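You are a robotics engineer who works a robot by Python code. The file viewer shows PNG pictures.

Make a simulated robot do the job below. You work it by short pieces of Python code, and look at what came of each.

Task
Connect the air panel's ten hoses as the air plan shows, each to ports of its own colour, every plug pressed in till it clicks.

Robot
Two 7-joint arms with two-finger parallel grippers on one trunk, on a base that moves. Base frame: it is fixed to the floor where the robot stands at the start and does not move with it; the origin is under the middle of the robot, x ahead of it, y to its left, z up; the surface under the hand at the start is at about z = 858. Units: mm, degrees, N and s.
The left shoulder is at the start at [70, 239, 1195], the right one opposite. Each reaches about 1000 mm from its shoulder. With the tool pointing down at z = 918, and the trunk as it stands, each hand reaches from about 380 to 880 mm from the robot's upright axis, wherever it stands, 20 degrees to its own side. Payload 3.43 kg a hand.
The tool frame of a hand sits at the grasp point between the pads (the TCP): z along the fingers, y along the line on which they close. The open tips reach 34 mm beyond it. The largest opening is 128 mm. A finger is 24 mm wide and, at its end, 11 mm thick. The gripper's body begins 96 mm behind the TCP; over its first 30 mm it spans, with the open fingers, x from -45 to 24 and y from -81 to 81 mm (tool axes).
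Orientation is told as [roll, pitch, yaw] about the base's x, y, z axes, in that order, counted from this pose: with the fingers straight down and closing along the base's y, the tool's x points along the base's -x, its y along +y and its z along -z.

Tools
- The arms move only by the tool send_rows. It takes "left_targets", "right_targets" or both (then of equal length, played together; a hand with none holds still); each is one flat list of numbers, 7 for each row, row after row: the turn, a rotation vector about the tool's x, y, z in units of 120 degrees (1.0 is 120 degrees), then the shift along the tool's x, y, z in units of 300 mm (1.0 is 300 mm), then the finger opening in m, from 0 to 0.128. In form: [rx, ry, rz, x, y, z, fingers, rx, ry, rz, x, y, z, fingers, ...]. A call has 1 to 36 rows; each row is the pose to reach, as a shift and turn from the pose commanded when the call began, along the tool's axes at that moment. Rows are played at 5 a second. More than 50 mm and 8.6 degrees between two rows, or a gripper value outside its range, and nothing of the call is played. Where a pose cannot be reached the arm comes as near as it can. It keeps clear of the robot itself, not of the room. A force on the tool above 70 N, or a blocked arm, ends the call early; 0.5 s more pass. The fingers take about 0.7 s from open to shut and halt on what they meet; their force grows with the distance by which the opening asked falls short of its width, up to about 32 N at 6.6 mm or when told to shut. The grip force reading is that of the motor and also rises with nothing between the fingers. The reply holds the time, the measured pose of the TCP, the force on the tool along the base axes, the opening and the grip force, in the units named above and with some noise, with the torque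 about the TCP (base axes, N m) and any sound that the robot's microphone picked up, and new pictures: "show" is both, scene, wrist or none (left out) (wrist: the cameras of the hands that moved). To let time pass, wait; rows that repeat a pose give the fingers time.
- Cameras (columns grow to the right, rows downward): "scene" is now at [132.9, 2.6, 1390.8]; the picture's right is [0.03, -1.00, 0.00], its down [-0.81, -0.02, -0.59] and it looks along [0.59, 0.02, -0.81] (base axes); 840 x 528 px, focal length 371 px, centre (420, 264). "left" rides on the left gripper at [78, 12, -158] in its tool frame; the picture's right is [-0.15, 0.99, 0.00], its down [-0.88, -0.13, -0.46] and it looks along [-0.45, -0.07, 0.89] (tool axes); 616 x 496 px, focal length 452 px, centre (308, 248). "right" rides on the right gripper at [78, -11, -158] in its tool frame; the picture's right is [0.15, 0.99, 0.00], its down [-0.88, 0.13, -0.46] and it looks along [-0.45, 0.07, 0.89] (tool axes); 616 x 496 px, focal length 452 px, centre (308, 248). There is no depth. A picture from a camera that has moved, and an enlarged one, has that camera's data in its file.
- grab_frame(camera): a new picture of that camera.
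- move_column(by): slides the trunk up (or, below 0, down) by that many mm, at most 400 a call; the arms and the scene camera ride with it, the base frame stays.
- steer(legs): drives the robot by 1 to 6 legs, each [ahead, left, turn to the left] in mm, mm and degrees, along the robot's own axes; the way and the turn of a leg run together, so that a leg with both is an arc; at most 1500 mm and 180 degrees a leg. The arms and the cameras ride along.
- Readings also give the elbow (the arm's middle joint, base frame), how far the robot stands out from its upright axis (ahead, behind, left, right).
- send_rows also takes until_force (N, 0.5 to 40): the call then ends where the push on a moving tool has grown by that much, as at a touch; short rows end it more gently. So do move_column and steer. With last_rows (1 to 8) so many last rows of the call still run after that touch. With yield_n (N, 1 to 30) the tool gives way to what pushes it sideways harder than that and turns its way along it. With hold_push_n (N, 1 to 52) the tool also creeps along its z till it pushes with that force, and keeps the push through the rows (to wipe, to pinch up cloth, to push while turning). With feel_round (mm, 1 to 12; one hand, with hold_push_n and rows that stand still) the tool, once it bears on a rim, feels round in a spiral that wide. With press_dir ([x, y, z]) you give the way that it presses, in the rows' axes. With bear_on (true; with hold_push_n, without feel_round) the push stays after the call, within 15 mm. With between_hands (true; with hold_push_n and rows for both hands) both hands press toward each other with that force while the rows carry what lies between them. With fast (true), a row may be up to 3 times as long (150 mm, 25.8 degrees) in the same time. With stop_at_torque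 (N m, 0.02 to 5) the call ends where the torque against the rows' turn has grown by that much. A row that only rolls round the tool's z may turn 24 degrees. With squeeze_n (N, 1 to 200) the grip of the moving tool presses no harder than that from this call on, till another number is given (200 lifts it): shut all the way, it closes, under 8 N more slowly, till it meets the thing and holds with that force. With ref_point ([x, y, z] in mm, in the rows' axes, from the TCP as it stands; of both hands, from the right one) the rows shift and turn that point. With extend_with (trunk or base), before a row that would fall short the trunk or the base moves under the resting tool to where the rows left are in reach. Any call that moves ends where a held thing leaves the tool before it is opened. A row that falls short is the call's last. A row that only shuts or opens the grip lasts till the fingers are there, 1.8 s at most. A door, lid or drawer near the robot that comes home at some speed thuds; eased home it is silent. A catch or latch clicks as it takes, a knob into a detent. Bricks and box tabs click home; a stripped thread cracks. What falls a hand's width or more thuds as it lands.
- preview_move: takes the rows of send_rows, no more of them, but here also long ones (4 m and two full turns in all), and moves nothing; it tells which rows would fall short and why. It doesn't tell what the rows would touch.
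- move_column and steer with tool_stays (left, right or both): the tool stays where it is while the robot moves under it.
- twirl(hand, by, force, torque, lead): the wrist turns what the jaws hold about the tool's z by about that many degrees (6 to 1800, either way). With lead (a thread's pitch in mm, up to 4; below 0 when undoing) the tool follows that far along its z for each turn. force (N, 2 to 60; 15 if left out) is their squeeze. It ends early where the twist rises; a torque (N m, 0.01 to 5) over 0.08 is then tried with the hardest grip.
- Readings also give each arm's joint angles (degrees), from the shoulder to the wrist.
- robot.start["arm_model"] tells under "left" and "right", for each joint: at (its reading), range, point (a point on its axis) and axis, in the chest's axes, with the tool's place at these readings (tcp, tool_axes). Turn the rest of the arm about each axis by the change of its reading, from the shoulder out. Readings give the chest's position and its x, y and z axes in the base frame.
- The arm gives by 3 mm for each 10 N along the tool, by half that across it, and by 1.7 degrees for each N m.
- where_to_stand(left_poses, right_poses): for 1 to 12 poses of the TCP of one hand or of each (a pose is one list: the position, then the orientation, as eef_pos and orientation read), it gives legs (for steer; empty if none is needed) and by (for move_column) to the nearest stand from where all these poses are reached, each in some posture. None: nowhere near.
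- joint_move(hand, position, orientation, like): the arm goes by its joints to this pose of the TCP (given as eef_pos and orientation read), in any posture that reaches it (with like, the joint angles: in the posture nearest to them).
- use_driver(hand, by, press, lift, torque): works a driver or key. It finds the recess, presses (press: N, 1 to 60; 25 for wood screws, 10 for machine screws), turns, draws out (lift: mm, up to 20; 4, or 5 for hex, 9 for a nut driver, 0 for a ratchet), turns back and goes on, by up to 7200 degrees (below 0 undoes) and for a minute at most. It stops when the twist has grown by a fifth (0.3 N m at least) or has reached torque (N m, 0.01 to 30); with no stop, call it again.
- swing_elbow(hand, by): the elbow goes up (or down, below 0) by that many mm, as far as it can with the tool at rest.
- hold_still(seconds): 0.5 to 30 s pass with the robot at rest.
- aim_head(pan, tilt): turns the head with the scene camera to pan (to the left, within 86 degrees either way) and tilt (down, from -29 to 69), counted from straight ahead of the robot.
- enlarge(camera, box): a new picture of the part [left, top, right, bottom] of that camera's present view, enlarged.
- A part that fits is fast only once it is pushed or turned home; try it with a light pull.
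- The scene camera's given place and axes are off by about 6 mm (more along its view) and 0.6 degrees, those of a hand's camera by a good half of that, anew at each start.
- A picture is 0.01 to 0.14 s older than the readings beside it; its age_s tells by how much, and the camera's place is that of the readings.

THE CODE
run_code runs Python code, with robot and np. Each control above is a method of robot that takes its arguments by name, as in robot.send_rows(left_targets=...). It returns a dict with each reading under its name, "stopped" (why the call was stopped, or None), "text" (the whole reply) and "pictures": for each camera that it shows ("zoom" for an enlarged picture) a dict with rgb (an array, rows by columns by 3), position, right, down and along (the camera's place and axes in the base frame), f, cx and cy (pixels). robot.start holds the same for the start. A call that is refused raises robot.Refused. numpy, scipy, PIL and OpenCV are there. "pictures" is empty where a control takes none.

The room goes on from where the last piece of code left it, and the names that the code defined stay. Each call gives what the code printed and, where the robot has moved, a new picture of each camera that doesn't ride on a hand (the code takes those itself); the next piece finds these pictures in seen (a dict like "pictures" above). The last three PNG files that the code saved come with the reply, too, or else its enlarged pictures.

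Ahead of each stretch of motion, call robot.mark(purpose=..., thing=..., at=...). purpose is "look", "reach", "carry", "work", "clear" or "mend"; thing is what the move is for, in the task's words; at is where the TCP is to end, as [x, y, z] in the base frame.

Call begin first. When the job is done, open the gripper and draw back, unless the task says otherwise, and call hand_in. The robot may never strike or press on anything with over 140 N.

Request:
begin()

```text
The code runs in /workdir/runs/start0.
time: 0.0
left_eef_pos: [658.6, 292.6, 1174.6]
left_orientation: [0.0, 0.2, 0.2]
left_force: [-0.4, -0.1, 0.0]
left_wrist_torque: [-0.01, 0.01, -0.02]
left_opening: 128.0
left_grip_force: 0.0
left_joint angles: [102.8, 39.5, -76.6, 81.7, -82.9, 112.5, -135.2]
left_elbow: [408.2, 486.5, 1279.9]
right_eef_pos: [486.3, -191.3, 1130.8]
right_orientation: [-0.1, 0.0, 0.0]
right_force: [-0.7, 0.2, 0.2]
right_wrist_torque: [0.01, 0.02, -0.01]
right_opening: 128.2
right_grip_force: 0.1
right_joint angles: [91.2, 39.2, -60.9, 119.6, -73.6, 115.1, -95.7]
right_elbow: [420.3, -488.3, 1217.4]
trunk travel left (down, up): [-675.0, 265.0]
robot x, y, heading: [-0.3, 1.3, -0.2]
stands out: [716.0, 299.0, 569.0, 570.0]
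chest position: [6.1, -0.0, 1195.6]
chest axes: [[1.0, 0.0, -0.0044], [0.0, 1.0, -0.0002], [0.0044, 0.0002, 1.0]]
head pan, tilt: [1.7, 53.7]
at 0 s; pictures: scene
```

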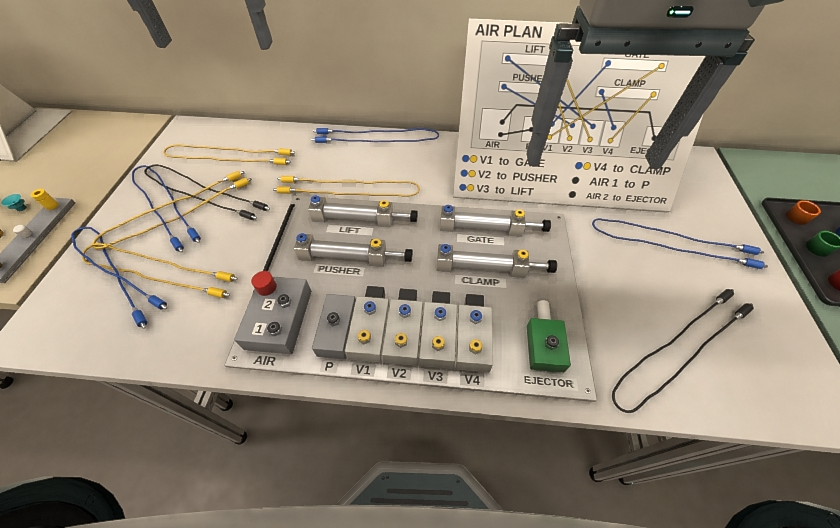

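```python
import numpy as np, json
from PIL import Image
print(robot.start.keys())
for k,v in robot.start.items():
    if k not in ('pictures','text'): print(k, v)
p=robot.start['pictures']['scene']
print({k:v for k,v in p.items() if k!='rgb'})
z=robot.enlarge(camera='scene', box=[450,10,710,220]); Image.fromarray(z['pictures']['zoom']['rgb']).save('z1.png')
print({k:v for k,v in z['pictures']['zoom'].items() if k!='rgb'})
z=robot.enlarge(camera='scene', box=[210,180,610,410]); Image.fromarray(z['pictures']['zoom']['rgb']).save('z2.png')
z=robot.enlarge(camera='scene', box=[50,110,350,340]); Image.fromarray(z['pictures']['zoom']['rgb']).save('z3.png')
```

```text
dict_keys(['stopped', 'text', 'time', 'left_eef_pos', 'left_orientation', 'left_force', 'left_wrist_torque', 'left_opening', 'left_grip_force', 'left_joint angles', 'left_elbow', 'right_eef_pos', 'right_orientation', 'right_force', 'right_wrist_torque', 'right_opening', 'right_grip_force', 'right_joint angles', 'right_elbow', 'trunk travel left (down, up)', 'robot x, y, heading', 'stands out', 'chest position', 'chest axes', 'head pan, tilt', 'pictures', 'arm_model'])
stopped None
time 0.0
left_eef_pos [658.6, 292.6, 1174.6]
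left_orientation [0.0, 0.2, 0.2]
left_force [-0.4, -0.1, 0.0]
left_wrist_torque [-0.01, 0.01, -0.02]
left_opening 128.0
left_grip_force 0.0
left_joint angles [102.8, 39.5, -76.6, 81.7, -82.9, 112.5, -135.2]
left_elbow [408.2, 486.5, 1279.9]
right_eef_pos [486.3, -191.3, 1130.8]
right_orientation [-0.1, 0.0, 0.0]
right_force [-0.7, 0.2, 0.2]
right_wrist_torque [0.01, 0.02, -0.01]
right_opening 128.2
right_grip_force 0.1
right_joint angles [91.2, 39.2, -60.9, 119.6, -73.6, 115.1, -95.7]
right_elbow [420.3, -488.3, 1217.4]
trunk travel left (down, up) [-675.0, 265.0]
robot x, y, heading [-0.3, 1.3, -0.2]
stands out [716.0, 299.0, 569.0, 570.0]
chest position [6.1, -0.0, 1195.6]
chest axes [[1.0, 0.0, -0.0044], [0.0, 1.0, -0.0002], [0.0044, 0.0002, 1.0]]
head pan, tilt [1.7, 53.7]
arm_model {'left': {'at': [102.82, 39.47, -76.56, 81.66, -82.9, 112.5, -135.17], 'range': [[-66.0, 170.0], [-23.0, 147.0], [-147.0, 147.0], [2.0, 144.0], [-164.0, 164.0], [-115.0, 115.0], [-172.0, 172.0]], 'point': [[64.8, 163.1, 0.7], [64.8, 239.2, 0.7], [161.4, 320.9, 23.2], [404.9, 487.0, 87.5], [496.9, 441.0, 133.1], [646.3, 292.0, 221.9], [646.7, 292.0, 166.9]], 'axis': [[0.0, -1.0, -0.0002], [-0.2262, -0.0002, 0.9741], [-0.752, -0.6356, -0.1747], [0.3639, -0.1793, -0.914], [-0.6529, 0.6508, -0.3876], [0.7042, 0.71, 0.0059], [-0.0079, -0.0005, 1.0]], 'slides': [False, False, False, False, False, False, False], 'tcp': [648.2, 292.1, -14.1], 'tool_axes': [[-1.0, -0.0011, -0.0079], [-0.0011, 1.0, 0.0005], [0.0079, 0.0005, -1.0]]}, 'right': {'at': [91.15, 39.21, -60.95, 119.64, -73.58, 115.07, -95.69], 'range': [[-66.0, 170.0], [-23.0, 147.0], [-147.0, 147.0], [2.0, 144.0], [-164.0, 164.0], [-115.0, 115.0], [-172.0, 172.0]], 'point': [[64.8, -163.5, 0.6], [64.8, -239.7, 0.6], [164.3, -320.9, 3.0],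 [414.3, -488.4, 25.0], [454.3, -398.3, 79.3], [474.1, -192.0, 176.4], [474.6, -192.0, 121.4]], 'axis': [[0.0, -1.0, -0.0002], [0.0245, 0.0002, -0.9997], [0.7746, -0.6322, 0.0189], [-0.3283, -0.3764, 0.8663], [0.0867, 0.9013, 0.4245], [-0.995, 0.0993, -0.0077], [0.0077, 0.0, -1.0]], 'slides': [False, False, False, False, False, False, False], 'tcp': [476.0, -192.0, -59.5], 'tool_axes': [[-1.0, 0.0001, -0.0077], [0.0001, 1.0, 0.0], [0.0077, 0.0, -1.0]]}}
{'position': array([ 132.9,    2.6, 1390.8]), 'right': array([ 2.970e-02, -9.996e-01,  1.000e-04]), 'down': array([-0.8086, -0.024 , -0.5879]), 'along': array([ 0.5876,  0.0174, -0.809 ]), 'f': 371.0, 'cx': 420.0, 'cy': 264.0, 'age_s': 0.044}
{'position': array([ 132.9,    2.6, 1390.8]), 'right': array([ 2.970e-02, -9.996e-01,  1.000e-04]), 'down': array([-0.8086, -0.024 , -0.5879]), 'along': array([ 0.5876,  0.0174, -0.809 ]), 'f': 932.9, 'cx': 17.7, 'cy': 638.6, 'age_s': 0.044}
at 0 s; pictures: z1.png, z2.png, z3.png
```

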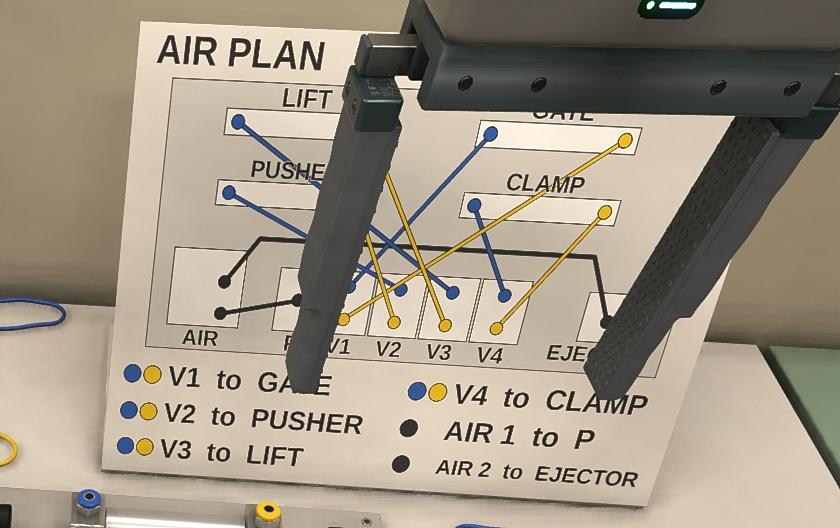

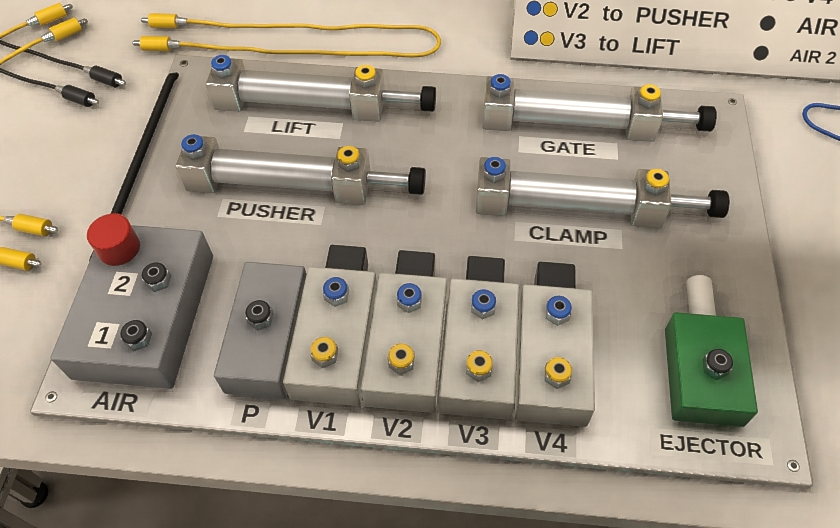

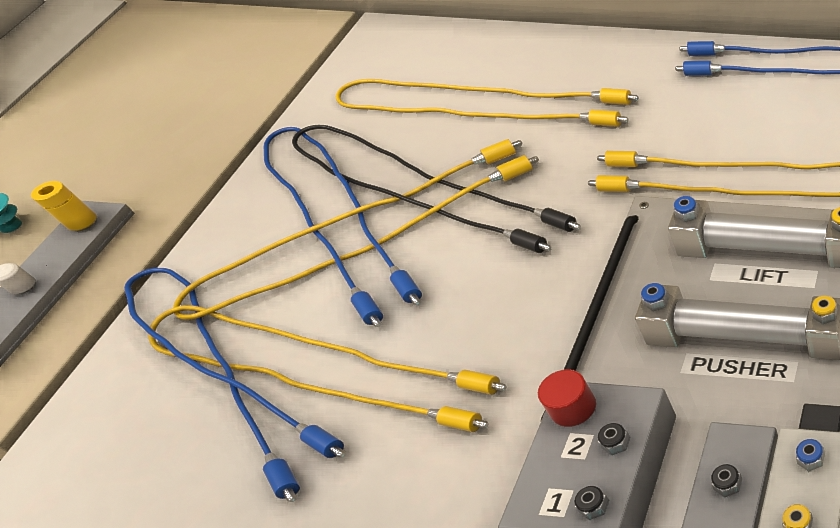

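```python
def save(p,name):
    Image.fromarray(p['rgb']).save(name)
PICS={}
def grab(cam,name=None):
    r=robot.grab_frame(camera=cam); p=r['pictures'][cam]
    if name: PICS[name]=p; save(p,name+'.png')
    return p
def zoom(cam,box,name=None):
    r=robot.enlarge(camera=cam,box=[int(b) for b in box]); p=r['pictures']['zoom']
    if name: PICS[name]=p; save(p,name+'.png')
    return p
PICS['s0']=robot.start['pictures']['scene']
a=grab('left','l0'); b=grab('right','r0')
for p in (a,b): print({k:v for k,v in p.items() if k!='rgb'})
zoom('scene',[580,190,800,420],'z4');
```

```text
{'position': array([ 580.5,  305.2, 1333.2]), 'right': array([ 1.450e-01,  9.894e-01, -3.000e-04]), 'down': array([ 0.881 , -0.129 ,  0.4552]), 'along': array([ 0.4504, -0.0662, -0.8903]), 'f': 451.6, 'cx': 308.0, 'cy': 248.0, 'age_s': 0.041}
{'position': array([ 409.8, -202.6, 1287.8]), 'right': array([-1.451e-01,  9.894e-01,  7.000e-04]), 'down': array([0.8815, 0.129 , 0.4542]), 'along': array([ 0.4493,  0.0664, -0.8909]), 'f': 451.6, 'cx': 308.0, 'cy': 248.0, 'age_s': 0.021}
at 0 s; pictures: l0.png, r0.png, z4.png
```

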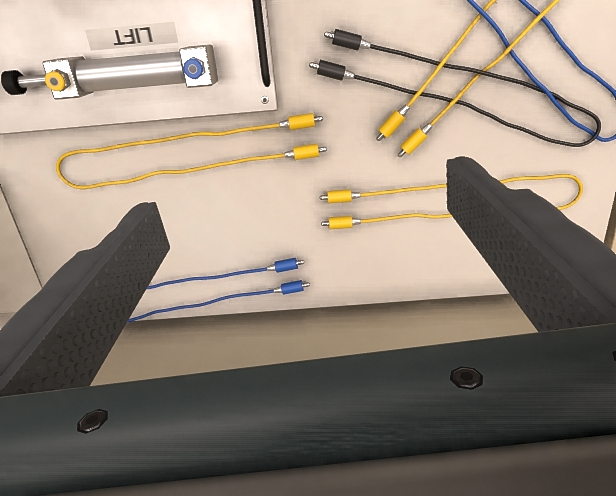

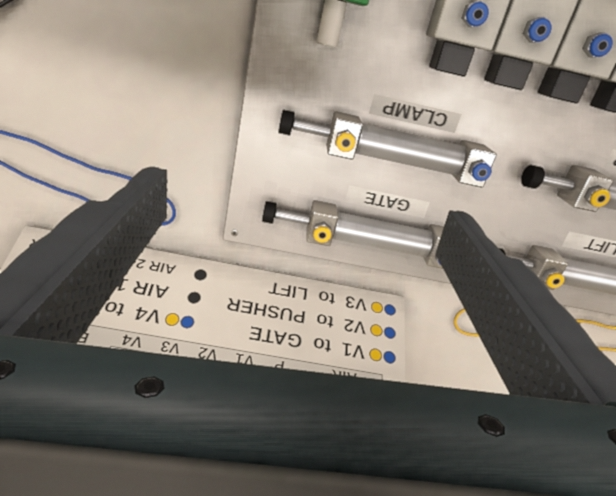

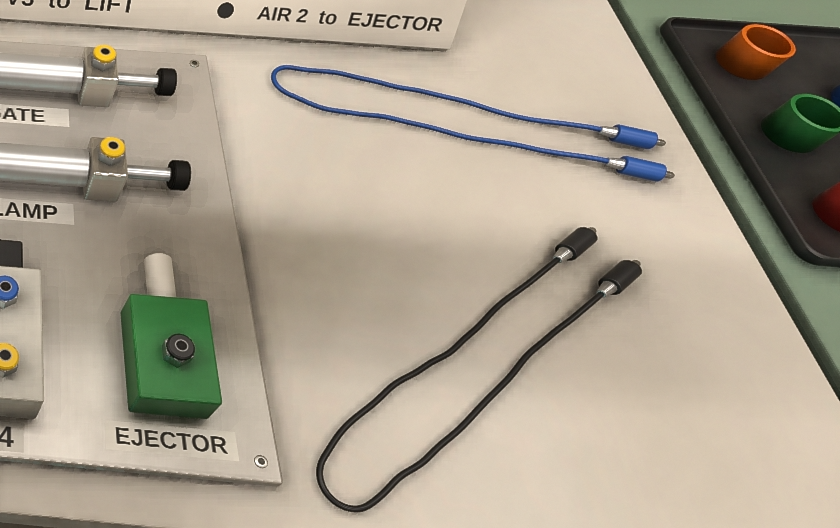

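```python
def ray(p,u,v):
    d=np.array(p['along'])+np.array(p['right'])*(u-p['cx'])/p['f']+np.array(p['down'])*(v-p['cy'])/p['f']
    return np.array(p['position'],float), d/np.linalg.norm(d)
def onz(p,u,v,z):
    o,d=ray(p,u,v); return o+d*(z-o[2])/d[2]
def proj(p,X):
    d=np.array(X,float)-np.array(p['position'])
    w=d@np.array(p['along'])
    return np.array([p['cx']+p['f']*(d@np.array(p['right']))/w, p['cy']+p['f']*(d@np.array(p['down']))/w])
def tri(rs):
    A=np.zeros((3,3));b=np.zeros(3)
    for o,d in rs:
        M=np.eye(3)-np.outer(d,d);A+=M;b+=M@o
    X=np.linalg.solve(A,b)
    return X,[np.linalg.norm((np.eye(3)-np.outer(d,d))@(X-o)) for o,d in rs]
np.set_printoptions(precision=1,suppress=True,linewidth=160)
s0,l0,r0=PICS['s0'],PICS['l0'],PICS['r0']
print('LIFT b',tri([ray(s0,315,201),ray(l0,194,68)]))
print('LIFT y',tri([ray(s0,384,205),ray(l0,55,81),ray(r0,555,281)]))
print('GATE y',tri([ray(s0,519.5,213),ray(r0,322,235)]))
print('CLAMP y',tri([ray(s0,523,254.5),ray(r0,345,142)]))
print('CLAMP b',tri([ray(s0,445.5,249.5),ray(r0,481,172)]))
print('PUSH y',tri([ray(s0,376,244),ray(r0,599,198)]))
print('V4 b',tri([ray(s0,476,316),ray(r0,477,13)]))
print('V3 b',tri([ray(s0,440.5,313),ray(r0,539,29)]))
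print('V2 b',tri([ray(s0,404.5,310),ray(r0,601,45)]))
print('screw',tri([ray(s0,297.5,198.5),ray(l0,265,100)]))
print('screw',tri([ray(s0,559,218),ray(r0,234,234)]))
print('plug',tri([ray(s0,322,130.5),ray(l0,292,288)]))
print('plug',tri([ray(s0,259,205),ray(l0,347,40)]))
for n,uv in dict(tl=(173,116),tr=(716,147),bl=(0,370),br=(840,447),p1=(226,366),p2=(596,400),plan1=(456,201),plan2=(670,211)).items(): print(n,onz(s0,*uv,858))
zoom('left',[260,10,440,170],'a'); zoom('scene',[130,215,250,335],'b'); zoom('scene',[340,275,500,375],'c');
```

```text
LIFT b (array([604.8, 203.6, 923.3]), [np.float64(0.5176456219205704), np.float64(0.5176456219206831)])
LIFT y (array([601.8,  76.2, 912.2]), [np.float64(7.569280272664638), np.float64(4.166985142872454), np.float64(6.846498512473718)])
GATE y (array([ 584.8, -160.6,  919.8]), [np.float64(5.436687387676699), np.float64(5.4366873876766695)])
CLAMP y (array([ 498.6, -155.6,  915.6]), [np.float64(4.200556950875753), np.float64(4.200556950875682)])
CLAMP b (array([510. , -31.6, 907.4]), [np.float64(5.123878880937636), np.float64(5.123878880937593)])
PUSH y (array([519.6,  84.5, 904.2]), [np.float64(5.963258500049059), np.float64(5.963258500048982)])
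V4 b (array([390.4, -74.5, 906.3]), [np.float64(3.6751962462422307), np.float64(3.6751962462422165)])
V3 b (array([394.3, -22.9, 904.3]), [np.float64(4.236515281005024), np.float64(4.236515281005223)])
V2 b (array([398.1,  30.4, 902.7]), [np.float64(4.609617098567968), np.float64(4.6096170985678)])
screw (array([644.4, 253.7, 889.2]), [np.float64(1.2945653150015521), np.float64(1.2945653150016614)])
screw (array([ 612.1, -244.4,  882.8]), [np.float64(3.9101728600415147), np.float64(3.9101728600416332)])
plug (array([852.7, 244.9, 894.7]), [np.float64(2.7634468359314504), np.float64(2.7634468359316786)])
plug (array([609.4, 325.6, 899.9]), [np.float64(12.366489940418736), np.float64(12.3664899404189)])
tl [958.6 644.8 858. ]
tr [ 873.2 -657.6  858. ]
bl [309.  625.4 858. ]
br [ 240.7 -543.4  858. ]
p1 [324.9 295.4 858. ]
p2 [ 291.7 -239.5  858. ]
plan1 [679.7 -54.1 858. ]
plan2 [ 664.4 -477.1  858. ]
at 0 s; pictures: a.png, b.png, c.png
```

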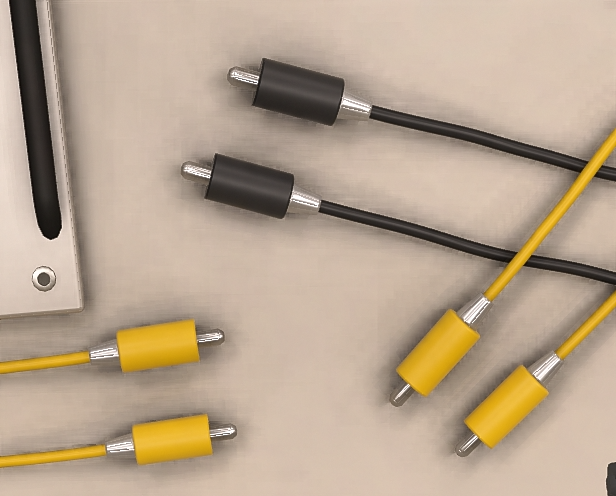

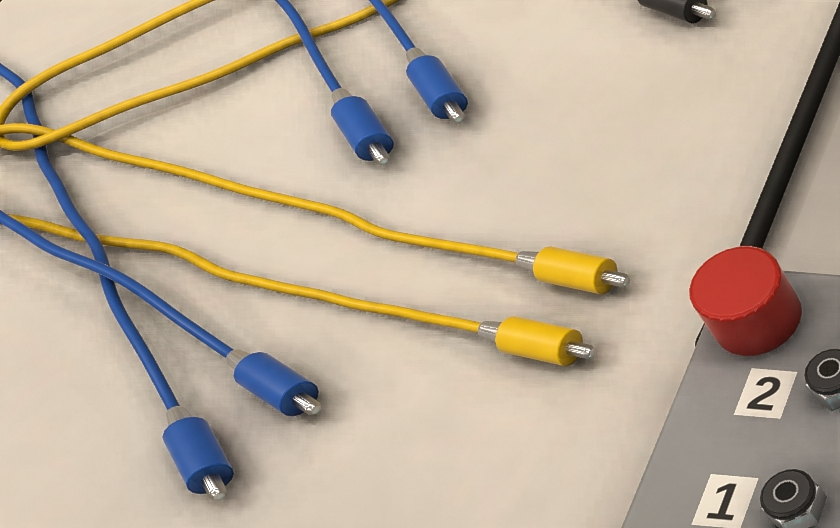

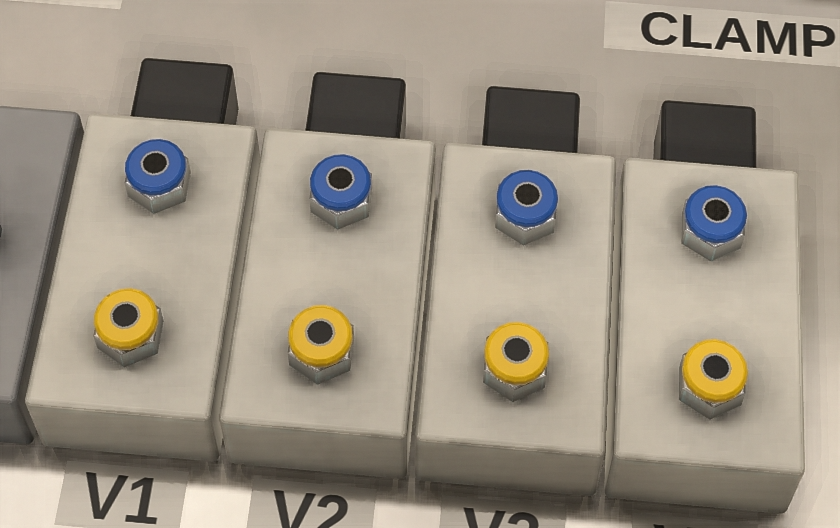

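```python
import time
zoom('scene',[60,215,200,303],'a'); zoom('scene',[120,155,260,243],'b'); zoom('scene',[500,90,720,200],'c');
import os; print(os.getcwd(), os.cpu_count())
```

```text
/workdir/runs/start0 2
at 0 s; pictures: a.png, b.png, c.png
```

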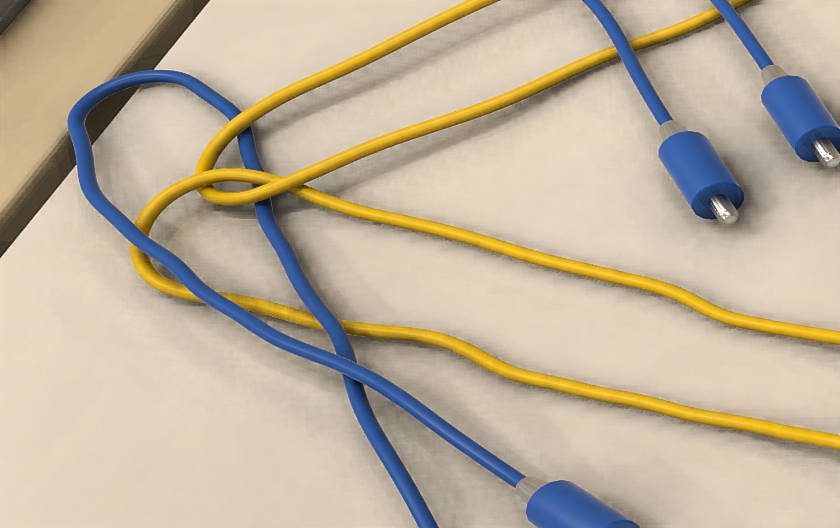

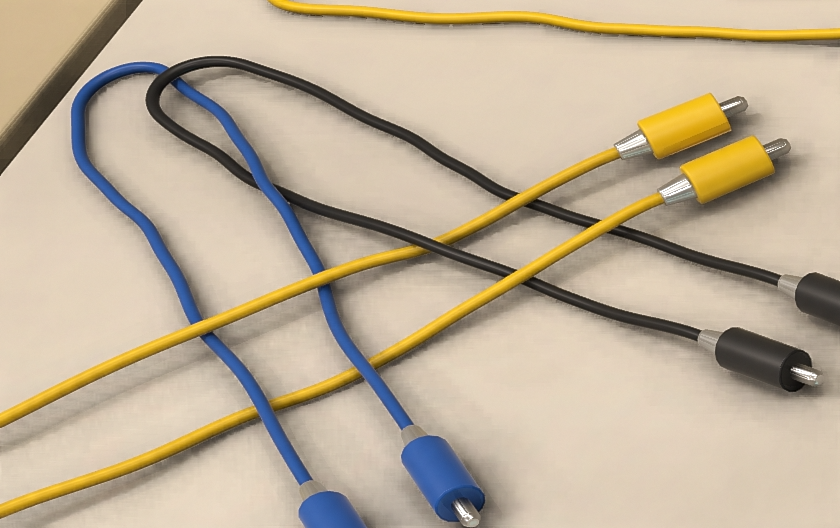

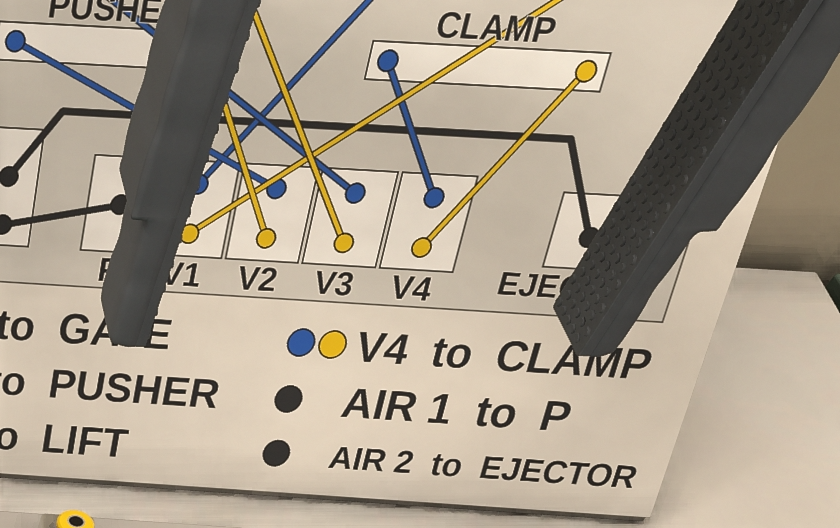

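```python
import cv2
from scipy import ndimage as ndi
from scipy.spatial.transform import Rotation as Rot
PORT_UV=dict(LIFTb=(315,200),LIFTy=(384,204.5),PUSHb=(301.5,238),PUSHy=(376,243.5),GATEb=(448,208.5),GATEy=(519.5,213),CLAMPb=(445.5,248.5),CLAMPy=(523,254),
 V1b=(369.4,306),V2b=(404.7,309),V3b=(440.4,312),V4b=(476.4,315),V1y=(363.8,335),V2y=(401,338),V3y=(438.5,341.5),V4y=(476.4,345),P=(333,318.5),A2=(283.5,299.5),A1=(273.5,327.5),EJ=(552,341.5))
DIM={'scene':(840,528),'left':(616,496),'right':(616,496)}
def zat(cam,uv,k=6,name=None):
    W,H=DIM[cam]; w,h=int(round(W/k)),int(round(H/k))
    l=int(np.clip(uv[0]-w/2,0,W-w)); t=int(np.clip(uv[1]-h/2,0,H-h))
    return zoom(cam,[l,t,l+w,t+h],name)
def z2full(zp,fp,u,v):
    return np.array([fp['cx']+(u-zp['cx'])*fp['f']/zp['f'], fp['cy']+(v-zp['cy'])*fp['f']/zp['f']])
def full2z(zp,fp,u,v):
    return np.array([zp['cx']+(u-fp['cx'])*zp['f']/fp['f'], zp['cy']+(v-fp['cy'])*zp['f']/fp['f']])
def crop(img,c,r,out=200):
    M=np.array([[2*r/out,0,c[0]-r],[0,2*r/out,c[1]-r]])
    return cv2.warpAffine(img,M,(out,out),flags=cv2.INTER_CUBIC|cv2.WARP_INVERSE_MAP)
def tile(ims,n):
    while len(ims)%n: ims=ims+[np.zeros_like(ims[0])]
    return np.vstack([np.hstack(ims[i:i+n]) for i in range(0,len(ims),n)])
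ZS={}
ims=[]
for n,uv in PORT_UV.items():
    z=zat('scene',uv); ZS[n]=z
    c=full2z(z,s0,*uv); im=crop(z['rgb'],c,50); cv2.putText(im,n,(2,14),0,0.5,(255,0,0),1); cv2.drawMarker(im,(100,100),(0,255,0),0,8,1); ims.append(im)
Image.fromarray(tile(ims,5)).save('a.png')
print(z['f'],z['cx'],z['cy'],z['rgb'].shape)
```

```text
2226.3 -372.0 -198.0 (528, 840, 3)
at 0 s; pictures: a.png
```

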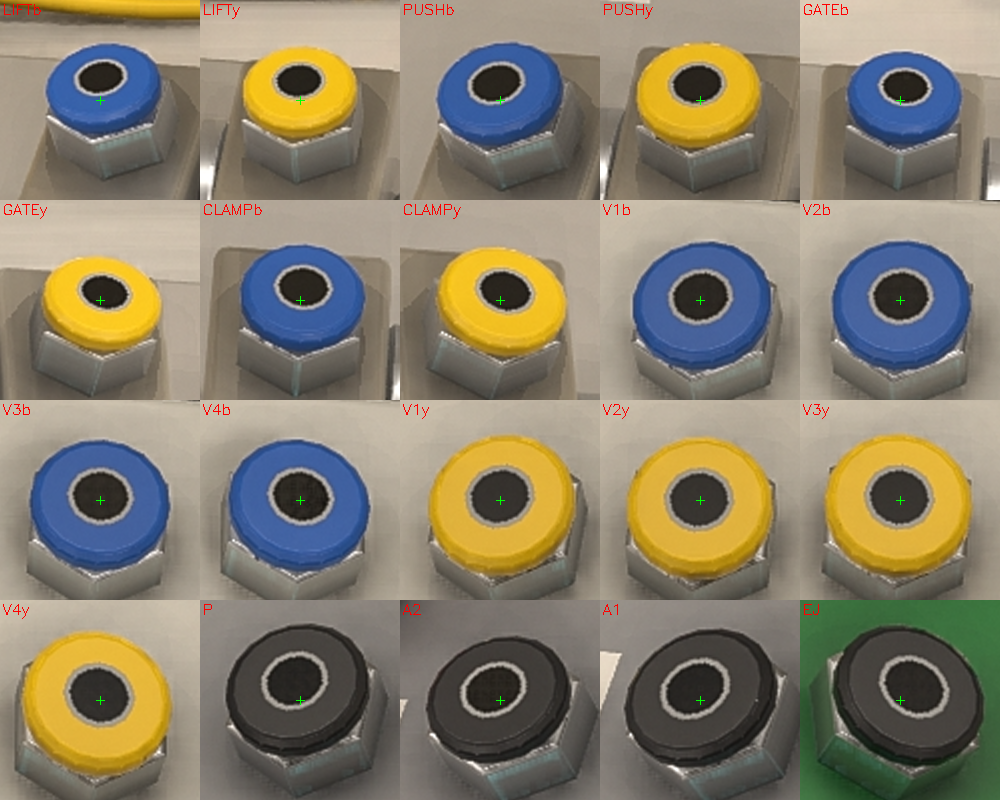

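```python
def find_hole(z,c,rpx,search=3.0):
    """dark disc near pixel c in picture z; rpx expected radius (px)"""
    img=z['rgb']; R=int(rpx*(search+2)); H,W=img.shape[:2]
    x0,y0=max(0,int(c[0]-R)),max(0,int(c[1]-R)); x1,y1=min(W,int(c[0]+R)),min(H,int(c[1]+R))
    if x1-x0<5 or y1-y0<5: return None
    g=cv2.GaussianBlur(img[y0:y1,x0:x1].astype(np.float32),(0,0),0.7).max(2)
    best=None
    for thr in (60,75,90,105,120):
        lab,n=ndi.label(g<thr)
        for i in range(1,n+1):
            m=lab==i; A=m.sum()
            if A<0.25*np.pi*rpx**2 or A>1.6*np.pi*rpx**2: continue
            ys,xs=np.nonzero(m)
            if xs.min()==0 or ys.min()==0 or xs.max()==g.shape[1]-1 or ys.max()==g.shape[0]-1: continue
            C=np.cov(np.vstack([xs,ys])); ev=np.sqrt(np.maximum(np.linalg.eigvalsh(C),1e-6))*2
            fill=A/(np.pi*ev[0]*ev[1])
            if fill<0.95 or not(0.65*rpx<ev[1]<1.35*rpx) or ev[0]/ev[1]<0.3: continue
            p=np.array([xs.mean()+x0+0.5,ys.mean()+y0+0.5]); d=np.linalg.norm(p-c)
            if d>search*rpx: continue
            sc=d/rpx+abs(thr-90)/60+(1-fill)*20
            if best is None or sc<best[0]: best=(sc,p,ev)
    return None if best is None else best[1:]
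OBS=[]  # (cam, picid, name, xn, yn, sigma)
POSES={}
def campose(p):
    R=np.array([p['right'],p['down'],p['along']],float).T
    u,_,vt=np.linalg.svd(R); return u@vt,np.array(p['position'],float)
def addobs(cam,pid,name,z,uv,sig=0.0006):
    if pid not in POSES: POSES[pid]=(cam,)+campose(z)
    OBS[:]=[o for o in OBS if not(o[1]==pid and o[2]==name)]
    OBS.append((cam,pid,name,(uv[0]-z['cx'])/z['f'],(uv[1]-z['cy'])/z['f'],sig))
for n,uv in PORT_UV.items():
    z=ZS[n]; c=full2z(z,s0,*uv); X=onz(s0,*uv,905); dist=(X-s0['position'])@s0['along']
    r=find_hole(z,c,3.5*z['f']/dist)
    print(n,r and z2full(z,s0,*r[0]),r and r[1]*dist/z['f'])
    if r: addobs('scene','s0',n,z,r[0])
ims=[]
for cam,pid,fp,L in (('left','l0',l0,dict(LIFTb=(194,68),LIFTy=(55,81))),('right','r0',r0,dict(LIFTy=(555,281),GATEy=(322,235),CLAMPy=(345,142),CLAMPb=(481,172),PUSHy=(599,198),V4b=(477,13),V3b=(539,29),V2b=(601,45)))):
  for n,uv in L.items():
    z=zat(cam,uv); c=full2z(z,fp,*uv); X=onz(fp,*uv,905); dist=(X-fp['position'])@fp['along']
    r=find_hole(z,c,3.5*z['f']/dist)
    print(cam,n,r and z2full(z,fp,*r[0]),r and r[1]*dist/z['f'],z['position'])
    if r: addobs(cam,pid,n,z,r[0]); c=r[0]
    im=crop(z['rgb'],c,80); cv2.putText(im,n,(2,14),0,0.5,(255,0,0),1); cv2.drawMarker(im,(100,100),(0,255,0),0,8,1); ims.append(im)
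SC=[('scene','s0',s0,'scrFL',(297.5,198.5)),('scene','s0',s0,'scrFR',(559,218)),('scene','s0',s0,'scrNL',(234.5,358)),('scene','s0',s0,'scrNR',(587.5,390.5)),('left','l0',l0,'scrFL',(265,100)),('right','r0',r0,'scrFR',(234,234))]
for cam,pid,fp,n,uv in SC:
    z=zat(cam,uv); c=full2z(z,fp,*uv); X=onz(fp,*uv,875); dist=(X-fp['position'])@fp['along']
    r=find_hole(z,c,1.9*z['f']/dist,5)
    print(cam,n,r and z2full(z,fp,*r[0]),r and r[1]*dist/z['f'])
    if r: addobs(cam,pid,n,z,r[0]); c=r[0]
    im=crop(z['rgb'],c,40); cv2.putText(im,n,(2,14),0,0.5,(255,0,0),1); cv2.drawMarker(im,(100,100),(0,255,0),0,8,1); ims.append(im)
Image.fromarray(tile(ims,4)).save('a.png')
zoom('left',[100,130,520,330],'b');
```

```text
LIFTb [315.1 198.2] [2.2 3.3]
LIFTy [383.9 202.9] [2.3 3.3]
PUSHb [301.2 236.6] [2.4 3.4]
PUSHy [375.8 242.2] [2.5 3.3]
GATEb [448.5 207.4] [2.3 3.3]
GATEy [520.  212.4] [2.2 3.4]
CLAMPb [445.8 247.5] [2.5 3.3]
CLAMPy [523.5 253.3] [2.5 3.4]
V1b [369.5 305.8] [2.8 3.3]
V2b [404.8 308.7] [2.9 3.3]
V3b [440.5 311.7] [2.8 3.3]
V4b [476.5 314.8] [2.8 3.3]
V1y [363.8 334.7] [2.9 3.4]
V2y [401. 338.] [3.  3.3]
V3y [438.5 341.3] [3.  3.3]
V4y [476.4 344.6] [3.  3.4]
P [332.6 316.9] [2.8 3.4]
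A2 [283.  298.7] [2.7 3.5]
A1 [273.1 326.6] [2.8 3.6]
EJ [553.2 340.4] [2.8 3.5]
left LIFTb [192.8  69.1] [3.1 3.5] [ 580.5  305.2 1333.2]
left LIFTy [54.  81.6] [2.9 3.8] [ 580.5  305.2 1333.2]
right LIFTy [556.4 281.6] [2.5 3.4] [ 409.8 -202.6 1287.8]
right GATEy [322.4 235.4] [2.8 3.2] [ 409.8 -202.6 1287.8]
right CLAMPy [346.  143.1] [3.  3.1] [ 409.8 -202.6 1287.8]
right CLAMPb [482.6 173. ] [2.8 3.3] [ 409.8 -202.6 1287.8]
right PUSHy [601.4 198.9] [2.7 3.6] [ 409.8 -202.6 1287.8]
right V4b [478.3  14.2] [3.1 3.7] [ 409.8 -202.6 1287.8]
right V3b [541.4  30.2] [3.  3.7] [ 409.8 -202.6 1287.8]
right V2b [602.7  45.7] [2.9 3.8] [ 409.8 -202.6 1287.8]
scene scrFL [297.5 199.1] [1.5 2.2]
scene scrFR [558.9 217.4] [1.4 2.1]
scene scrNL [234.2 358.1] [1.6 2.2]
scene scrNR [588.  390.9] [1.7 2.2]
left scrFL [264.8 100.1] [2.  2.1]
right scrFR [234.4 233.2] [1.7 2. ]
at 0 s; pictures: a.png, b.png
```

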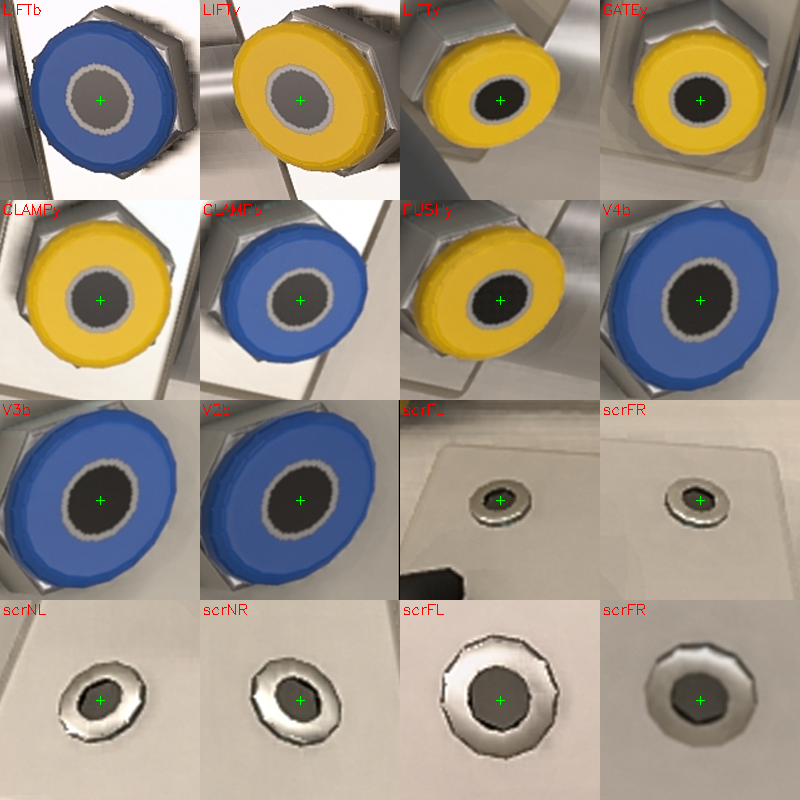

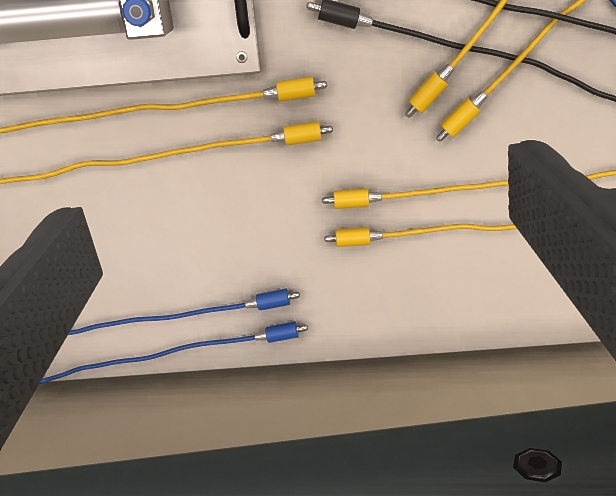

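```python
from scipy.optimize import least_squares
def cmask(img,col):
    f=img.astype(np.float32); r,g,b=f[...,0],f[...,1],f[...,2]
    if col=='y': return (r-b>0.55*r)&(r>70)&(g>0.55*r)
    if col=='b': return (b-r>0.3*b)&(b>45)
    return (f.max(2)<85)&(abs(r-b)<22)
def plug_blob(z,c,col,rpx):
    m=cmask(z['rgb'],col).astype(np.uint8)
    k=max(3,int(rpx*0.25)|1); m=cv2.morphologyEx(m,cv2.MORPH_CLOSE,np.ones((3,3),np.uint8))
    k=max(3,int(rpx*0.9)|1); mo=cv2.morphologyEx(m,cv2.MORPH_OPEN,cv2.getStructuringElement(cv2.MORPH_ELLIPSE,(k,k)))
    lab,n=ndi.label(mo)
    if n==0: return None
    cs=np.array(ndi.center_of_mass(mo,lab,range(1,n+1)))[:,::-1]+0.5
    i=np.argmin(np.linalg.norm(cs-c,axis=1)); mm=(lab==i+1)
    mm=(cv2.dilate(mm.astype(np.uint8),np.ones((k//3|1,k//3|1),np.uint8))>0)&(m>0)
    hull=cv2.convexHull(np.argwhere(mm)[:,::-1].astype(np.int32)); h=np.zeros_like(m); cv2.fillConvexPoly(h,hull,1)
    ys,xs=np.nonzero(h)
    return np.array([xs.mean()+.5,ys.mean()+.5]),h>0
PL_S=dict(Y1a=(283,152),Y1b=(279,161),Y2a=(288,180),Y2b=(285,190),Y3a=(235,176),Y3b=(240,183.5),Y4a=(226,276.5),Y4b=(216.5,293),B1a=(322,130.5),B1b=(321,139.5),B2a=(177,243),B2b=(194,234.5),B3a=(139.5,318.5),B3b=(157,302),B4a=(750,249),B4b=(754,263),K1a=(259,205),K1b=(247,214),K2a=(725,297),K2b=(743,312))
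PL_L=dict(Y1a=(340,222),Y1b=(340,196),Y2a=(306,152),Y2b=(301,122),Y3a=(414,141),Y3b=(392,124),B1a=(292,288),B1b=(287,265),K1a=(331,69),K1b=(347,40))
COL={'Y':'y','B':'b','K':'k'}
ims=[];ZP={}
for cam,pid,fp,L in (('scene','s0',s0,PL_S),('left','l0',l0,PL_L)):
  for n,uv in L.items():
    z=zat(cam,uv); c=full2z(z,fp,*uv); X=onz(fp,*uv,875); dist=(X-fp['position'])@fp['along']
    cc,m=plug_blob(z,c,COL[n[0]],8*z['f']/dist); ZP[(pid,n)]=(z,cc,m)
    addobs(cam,pid,n,z,cc,0.001 if n[0]!='K' else 0.002)
    im=z['rgb'].copy(); cv2.drawContours(im,cv2.findContours(m.astype(np.uint8),0,1)[0],-1,(255,0,0),1)
    im=crop(im,cc,30*z['f']/dist,170); cv2.putText(im,n,(2,14),0,0.5,(255,0,0),1); ims.append(im)
Image.fromarray(tile(ims,6)).save('a.png')
GROUP={}
for n in PORT_UV: GROUP[n]='zv' if n[0]=='V' else ('zc' if n[:3] in('LIF','PUS','GAT','CLA') else ('za' if n[0]=='A' else 'z'+n))
for n in ('scrFL','scrFR','scrNL','scrNR'): GROUP[n]='zs'
for n in PL_S: GROUP[n]='zp'
CAL={c:np.zeros(6) for c in DIM}
PTS={}; ZG={'zv':905,'zc':905,'za':905,'zP':905,'zEJ':905,'zs':868,'zp':866}
PRIOR=[] # (name, axis idx, value, sigma)
def corr(cam,R,t,cal=None):
    c=CAL[cam] if cal is None else cal
    return R@Rot.from_rotvec(np.radians(c[3:])).as_matrix(), t+R@c[:3]
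def ba(verbose=True,psig=(0.3,0.05)):
    names=sorted({o[2] for o in OBS}); pids=sorted({o[1] for o in OBS}); gs=sorted(ZG)
    for o in OBS:
        if o[2] not in PTS:
            cam,R,t=POSES[o[1]]; d=R@np.array([o[3],o[4],1]); zz=ZG[GROUP[o[2]]]; PTS[o[2]]=t+d*(zz-t[2])/d[2]
    cams=list(DIM)
    x0=np.concatenate([np.concatenate([CAL[c] for c in cams]),[ZG[g] for g in gs],np.concatenate([PTS[n][:2] for n in names]),np.zeros(6*len(pids))])
    ni=np.array([names.index(o[2]) for o in OBS]); pi=np.array([pids.index(o[1]) for o in OBS]); gi=np.array([gs.index(GROUP[n]) for n in names])
    uv=np.array([[o[3],o[4]] for o in OBS]); sg=np.array([o[5] for o in OBS])
    R0s=np.array([POSES[p][1] for p in pids]); t0s=np.array([POSES[p][2] for p in pids]); ci=np.array([cams.index(POSES[p][0]) for p in pids])
    csig=np.array([[4,4,7,.45,.45,.45],[2.2,2.2,4,.25,.25,.25],[2.2,2.2,4,.25,.25,.25]])
    def un(x):
        a=18;b=a+len(gs);c=b+2*len(names)
        return x[:a].reshape(3,6),x[a:b],np.c_[x[b:c].reshape(-1,2),x[a:b][gi]],x[c:].reshape(-1,6)
    def f(x):
        cal,zg,P,pp=un(x); e=cal[ci]+pp
        Rs=R0s@Rot.from_rotvec(np.radians(e[:,3:])).as_matrix(); ts=t0s+np.einsum('nij,nj->ni',R0s,e[:,:3])
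        q=np.einsum('nji,nj->ni',Rs[pi],P[ni]-ts[pi])
        r=((q[:,:2]/q[:,2:]-uv)/sg[:,None]).ravel()
        r=np.sign(r)*np.sqrt(2*4*(np.sqrt(1+r*r/4)-1))
        ex=[(P[names.index(n)][a]-v)/s for n,a,v,s in PRIOR if n in names]
        return np.concatenate([r,(cal/csig).ravel(),(pp/np.array([psig[0]]*3+[psig[1]]*3)).ravel(),(zg-np.array([ZG[g] for g in gs]))/100,ex])
    s=least_squares(f,x0,method='lm'); cal,zg,P,pp=un(s.x)
    for i,c in enumerate(cams): CAL[c]=cal[i]
    for i,g in enumerate(gs): ZG[g]=zg[i]
    for i,n in enumerate(names): PTS[n]=P[i]
    C=np.linalg.inv(s.jac.T@s.jac); sd=np.sqrt(np.diag(C))
    r=s.fun[:2*len(OBS)].reshape(-1,2)
    if verbose:
        print('rms',np.sqrt((r**2).mean()),'n',len(OBS))
        for i,c in enumerate(cams): print(c,np.round(cal[i],2).tolist(),'sd',np.round(sd[6*i:6*i+6],2).tolist())
        print({g:(round(zg[i],1),round(sd[18+i],1)) for i,g in enumerate(gs)})
        print('bad',[(OBS[i][1],OBS[i][2],r[i].round(1).tolist()) for i in np.nonzero(np.abs(r).max(1)>2.2)[0]])
    return pp,pids
ba()
for n in PTS: print(n,PTS[n])
```

```text
Traceback (most recent call last):
  File "code7", line 27, in <module>
    cc,m=plug_blob(z,c,COL[n[0]],8*z['f']/dist); ZP[(pid,n)]=(z,cc,m)
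    ^^^^
TypeError: cannot unpack non-iterable NoneType object
at 0 s; pictures: 078_zoom.png, 079_zoom.png, 080_zoom.png
```

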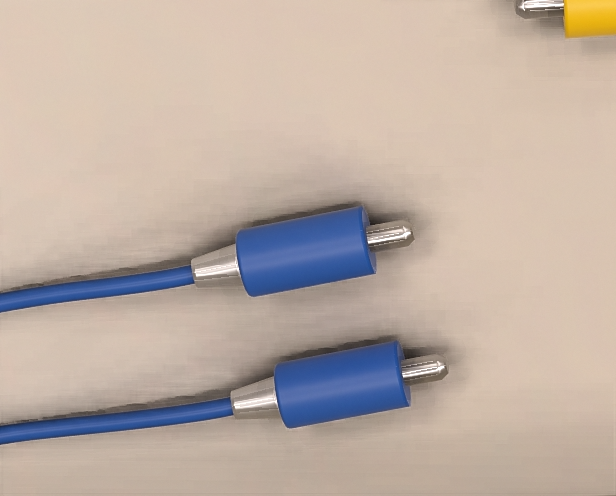

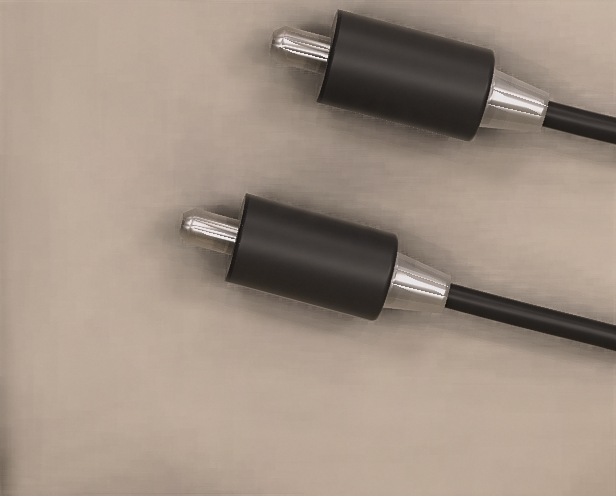

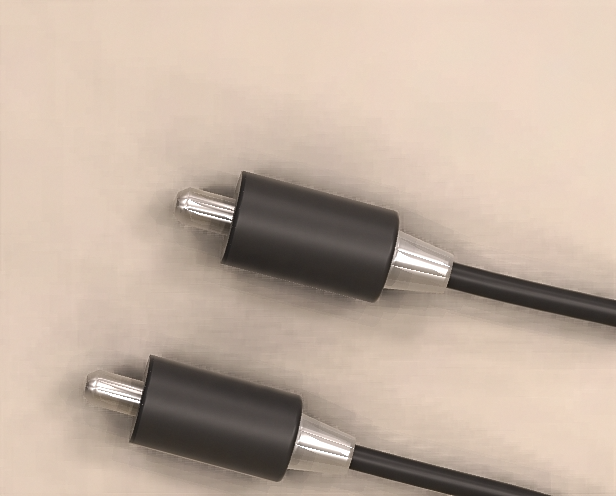

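```python
def cmask(img,col):
    f=cv2.GaussianBlur(img.astype(np.float32),(0,0),0.8); r,g,b=f[...,0],f[...,1],f[...,2]
    if col=='y': return (r-b>0.55*r)&(r>70)&(g>0.55*r)
    if col=='b': return (b-r>0.3*b)&(b>45)
    return ((f.max(2)<120)&(abs(r-b)<0.06*r+8))|(f.max(2)<55)
ims=[];ZP={}
for cam,pid,fp,L in (('scene','s0',s0,PL_S),('left','l0',l0,PL_L)):
  for n,uv in L.items():
    z=zat(cam,uv); c=full2z(z,fp,*uv); X=onz(fp,*uv,875); dist=(X-fp['position'])@fp['along']
    cc,m=plug_blob(z,c,COL[n[0]],8*z['f']/dist); ZP[(pid,n)]=(z,cc,m)
    addobs(cam,pid,n,z,cc,0.001 if n[0]!='K' else 0.002)
    im=z['rgb'].copy(); cv2.drawContours(im,cv2.findContours(m.astype(np.uint8),0,1)[0],-1,(255,0,0),1)
    im=crop(im,cc,30*z['f']/dist,170); cv2.putText(im,n,(2,14),0,0.5,(255,0,0),1); ims.append(im)
Image.fromarray(tile(ims,6)).save('a.png')
GROUP={}
for n in PORT_UV: GROUP[n]='zv' if n[0]=='V' else ('zc' if n[:3] in('LIF','PUS','GAT','CLA') else ('za' if n[0]=='A' else 'z'+n))
for n in ('scrFL','scrFR','scrNL','scrNR'): GROUP[n]='zs'
for n in PL_S: GROUP[n]='zp'
CAL={c:np.zeros(6) for c in DIM}
PTS={}; ZG={'zv':905,'zc':905,'za':905,'zP':905,'zEJ':905,'zs':868,'zp':866}
PRIOR=[] # (name, axis idx, value, sigma)
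def corr(cam,R,t,cal=None):
    c=CAL[cam] if cal is None else cal
    return R@Rot.from_rotvec(np.radians(c[3:])).as_matrix(), t+R@c[:3]
def ba(verbose=True,psig=(0.3,0.05)):
    names=sorted({o[2] for o in OBS}); pids=sorted({o[1] for o in OBS}); gs=sorted(ZG)
    for o in OBS:
        if o[2] not in PTS:
            cam,R,t=POSES[o[1]]; d=R@np.array([o[3],o[4],1]); zz=ZG[GROUP[o[2]]]; PTS[o[2]]=t+d*(zz-t[2])/d[2]
    cams=list(DIM)
    x0=np.concatenate([np.concatenate([CAL[c] for c in cams]),[ZG[g] for g in gs],np.concatenate([PTS[n][:2] for n in names]),np.zeros(6*len(pids))])
    ni=np.array([names.index(o[2]) for o in OBS]); pi=np.array([pids.index(o[1]) for o in OBS]); gi=np.array([gs.index(GROUP[n]) for n in names])
    uv=np.array([[o[3],o[4]] for o in OBS]); sg=np.array([o[5] for o in OBS])
    R0s=np.array([POSES[p][1] for p in pids]); t0s=np.array([POSES[p][2] for p in pids]); ci=np.array([cams.index(POSES[p][0]) for p in pids])
    csig=np.array([[4,4,7,.45,.45,.45],[2.2,2.2,4,.25,.25,.25],[2.2,2.2,4,.25,.25,.25]])
    def un(x):
        a=18;b=a+len(gs);c=b+2*len(names)
        return x[:a].reshape(3,6),x[a:b],np.c_[x[b:c].reshape(-1,2),x[a:b][gi]],x[c:].reshape(-1,6)
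    def f(x):
        cal,zg,P,pp=un(x); e=cal[ci]+pp
        Rs=R0s@Rot.from_rotvec(np.radians(e[:,3:])).as_matrix(); ts=t0s+np.einsum('nij,nj->ni',R0s,e[:,:3])
        q=np.einsum('nji,nj->ni',Rs[pi],P[ni]-ts[pi])
        r=((q[:,:2]/q[:,2:]-uv)/sg[:,None]).ravel()
        r=np.sign(r)*np.sqrt(2*4*(np.sqrt(1+r*r/4)-1))
        ex=[(P[names.index(n)][a]-v)/s for n,a,v,s in PRIOR if n in names]
        return np.concatenate([r,(cal/csig).ravel(),(pp/np.array([psig[0]]*3+[psig[1]]*3)).ravel(),(zg-np.array([ZG[g] for g in gs]))/100,ex])
    s=least_squares(f,x0,method='lm'); cal,zg,P,pp=un(s.x)
    for i,c in enumerate(cams): CAL[c]=cal[i]
    for i,g in enumerate(gs): ZG[g]=zg[i]
    for i,n in enumerate(names): PTS[n]=P[i]
    C=np.linalg.inv(s.jac.T@s.jac); sd=np.sqrt(np.diag(C))
    r=s.fun[:2*len(OBS)].reshape(-1,2)
    if verbose:
        print('rms',np.sqrt((r**2).mean()),'n',len(OBS))
        for i,c in enumerate(cams): print(c,np.round(cal[i],2).tolist(),'sd',np.round(sd[6*i:6*i+6],2).tolist())
        print({g:(round(float(zg[i]),1),round(float(sd[18+i]),1)) for i,g in enumerate(gs)})
        print('bad',[(OBS[i][1],OBS[i][2],r[i].round(1).tolist()) for i in np.nonzero(np.abs(r).max(1)>2.2)[0]])
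    return pp,pids
ba()
for n in PTS: print(n,PTS[n])
```

```text
rms 0.17685576872574668 n 66
scene [1.86, 3.93, 8.84, -0.54, 0.2, 0.0] sd [2.16, 2.48, 3.17, 0.16, 0.16, 0.15]
left [-0.04, 1.27, 2.68, -0.04, 0.01, 0.02] sd [2.1, 1.86, 2.82, 0.22, 0.21, 0.17]
right [0.98, -0.12, -5.92, -0.03, 0.09, -0.15] sd [2.0, 1.83, 2.78, 0.2, 0.19, 0.17]
{'zEJ': (905.0, 100.0), 'zP': (905.0, 100.0), 'za': (905.0, 100.0), 'zc': (910.3, 3.7), 'zp': (865.1, 4.2), 'zs': (866.2, 4.1), 'zv': (907.9, 3.6)}
bad []
LIFTb [608.6 199.6 910.3]
LIFTy [600.8  75.9 910.3]
PUSHb [519.8 205.2 910.3]
PUSHy [511.8  81.7 910.3]
GATEb [593.3 -37.8 910.3]
GATEy [ 585.  -161.4  910.3]
CLAMPb [504.3 -32.1 910.3]
CLAMPy [ 496.3 -155.6  910.3]
V1b [395.6  79.8 907.9]
V2b [392.2  28.4 907.9]
V3b [388.9 -23.  907.9]
V4b [385.6 -74.5 907.9]
V1y [350.1  82.8 907.9]
V2y [346.7  31.4 907.9]
V3y [343.4 -20.1 907.9]
V4y [340.  -71.5 907.9]
P [377.6 131.1 905. ]
A2 [405.3 209.1 905. ]
A1 [360.1 212.1 905. ]
EJ [ 350.5 -178.1  905. ]
scrFL [649.5 251.8 866.2]
scrFR [ 616.6 -247.9  866.2]
scrNL [327.4 272.5 866.2]
scrNR [ 294.8 -227.   866.2]
Y1a [792.7 311.1 865.1]
Y1b [761.3 313.6 865.1]
Y2a [707.  285.  865.1]
Y2b [675.6 284.9 865.1]
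Y3a [712.5 396.6 865.1]
Y3b [691.5 375.2 865.1]
Y4a [467.8 334.  865.1]
Y4b [436.5 337.  865.1]
B1a [869.6 243.2 865.1]
B1b [838.1 241.  865.1]
B2a [534.4 442.7 865.1]
B2b [556.8 421.1 865.1]
B3a [387.6 440.  865.1]
B3b [416.4 426.1 865.1]
B4a [ 550.7 -572.8  865.1]
B4b [ 520.3 -564.1  865.1]
K1a [631.4 320.6 865.1]
K1b [607.2 338.4 865.1]
K2a [ 455.  -487.2  865.1]
K2b [ 428.9 -504.9  865.1]
at 0 s; pictures: a.png
```

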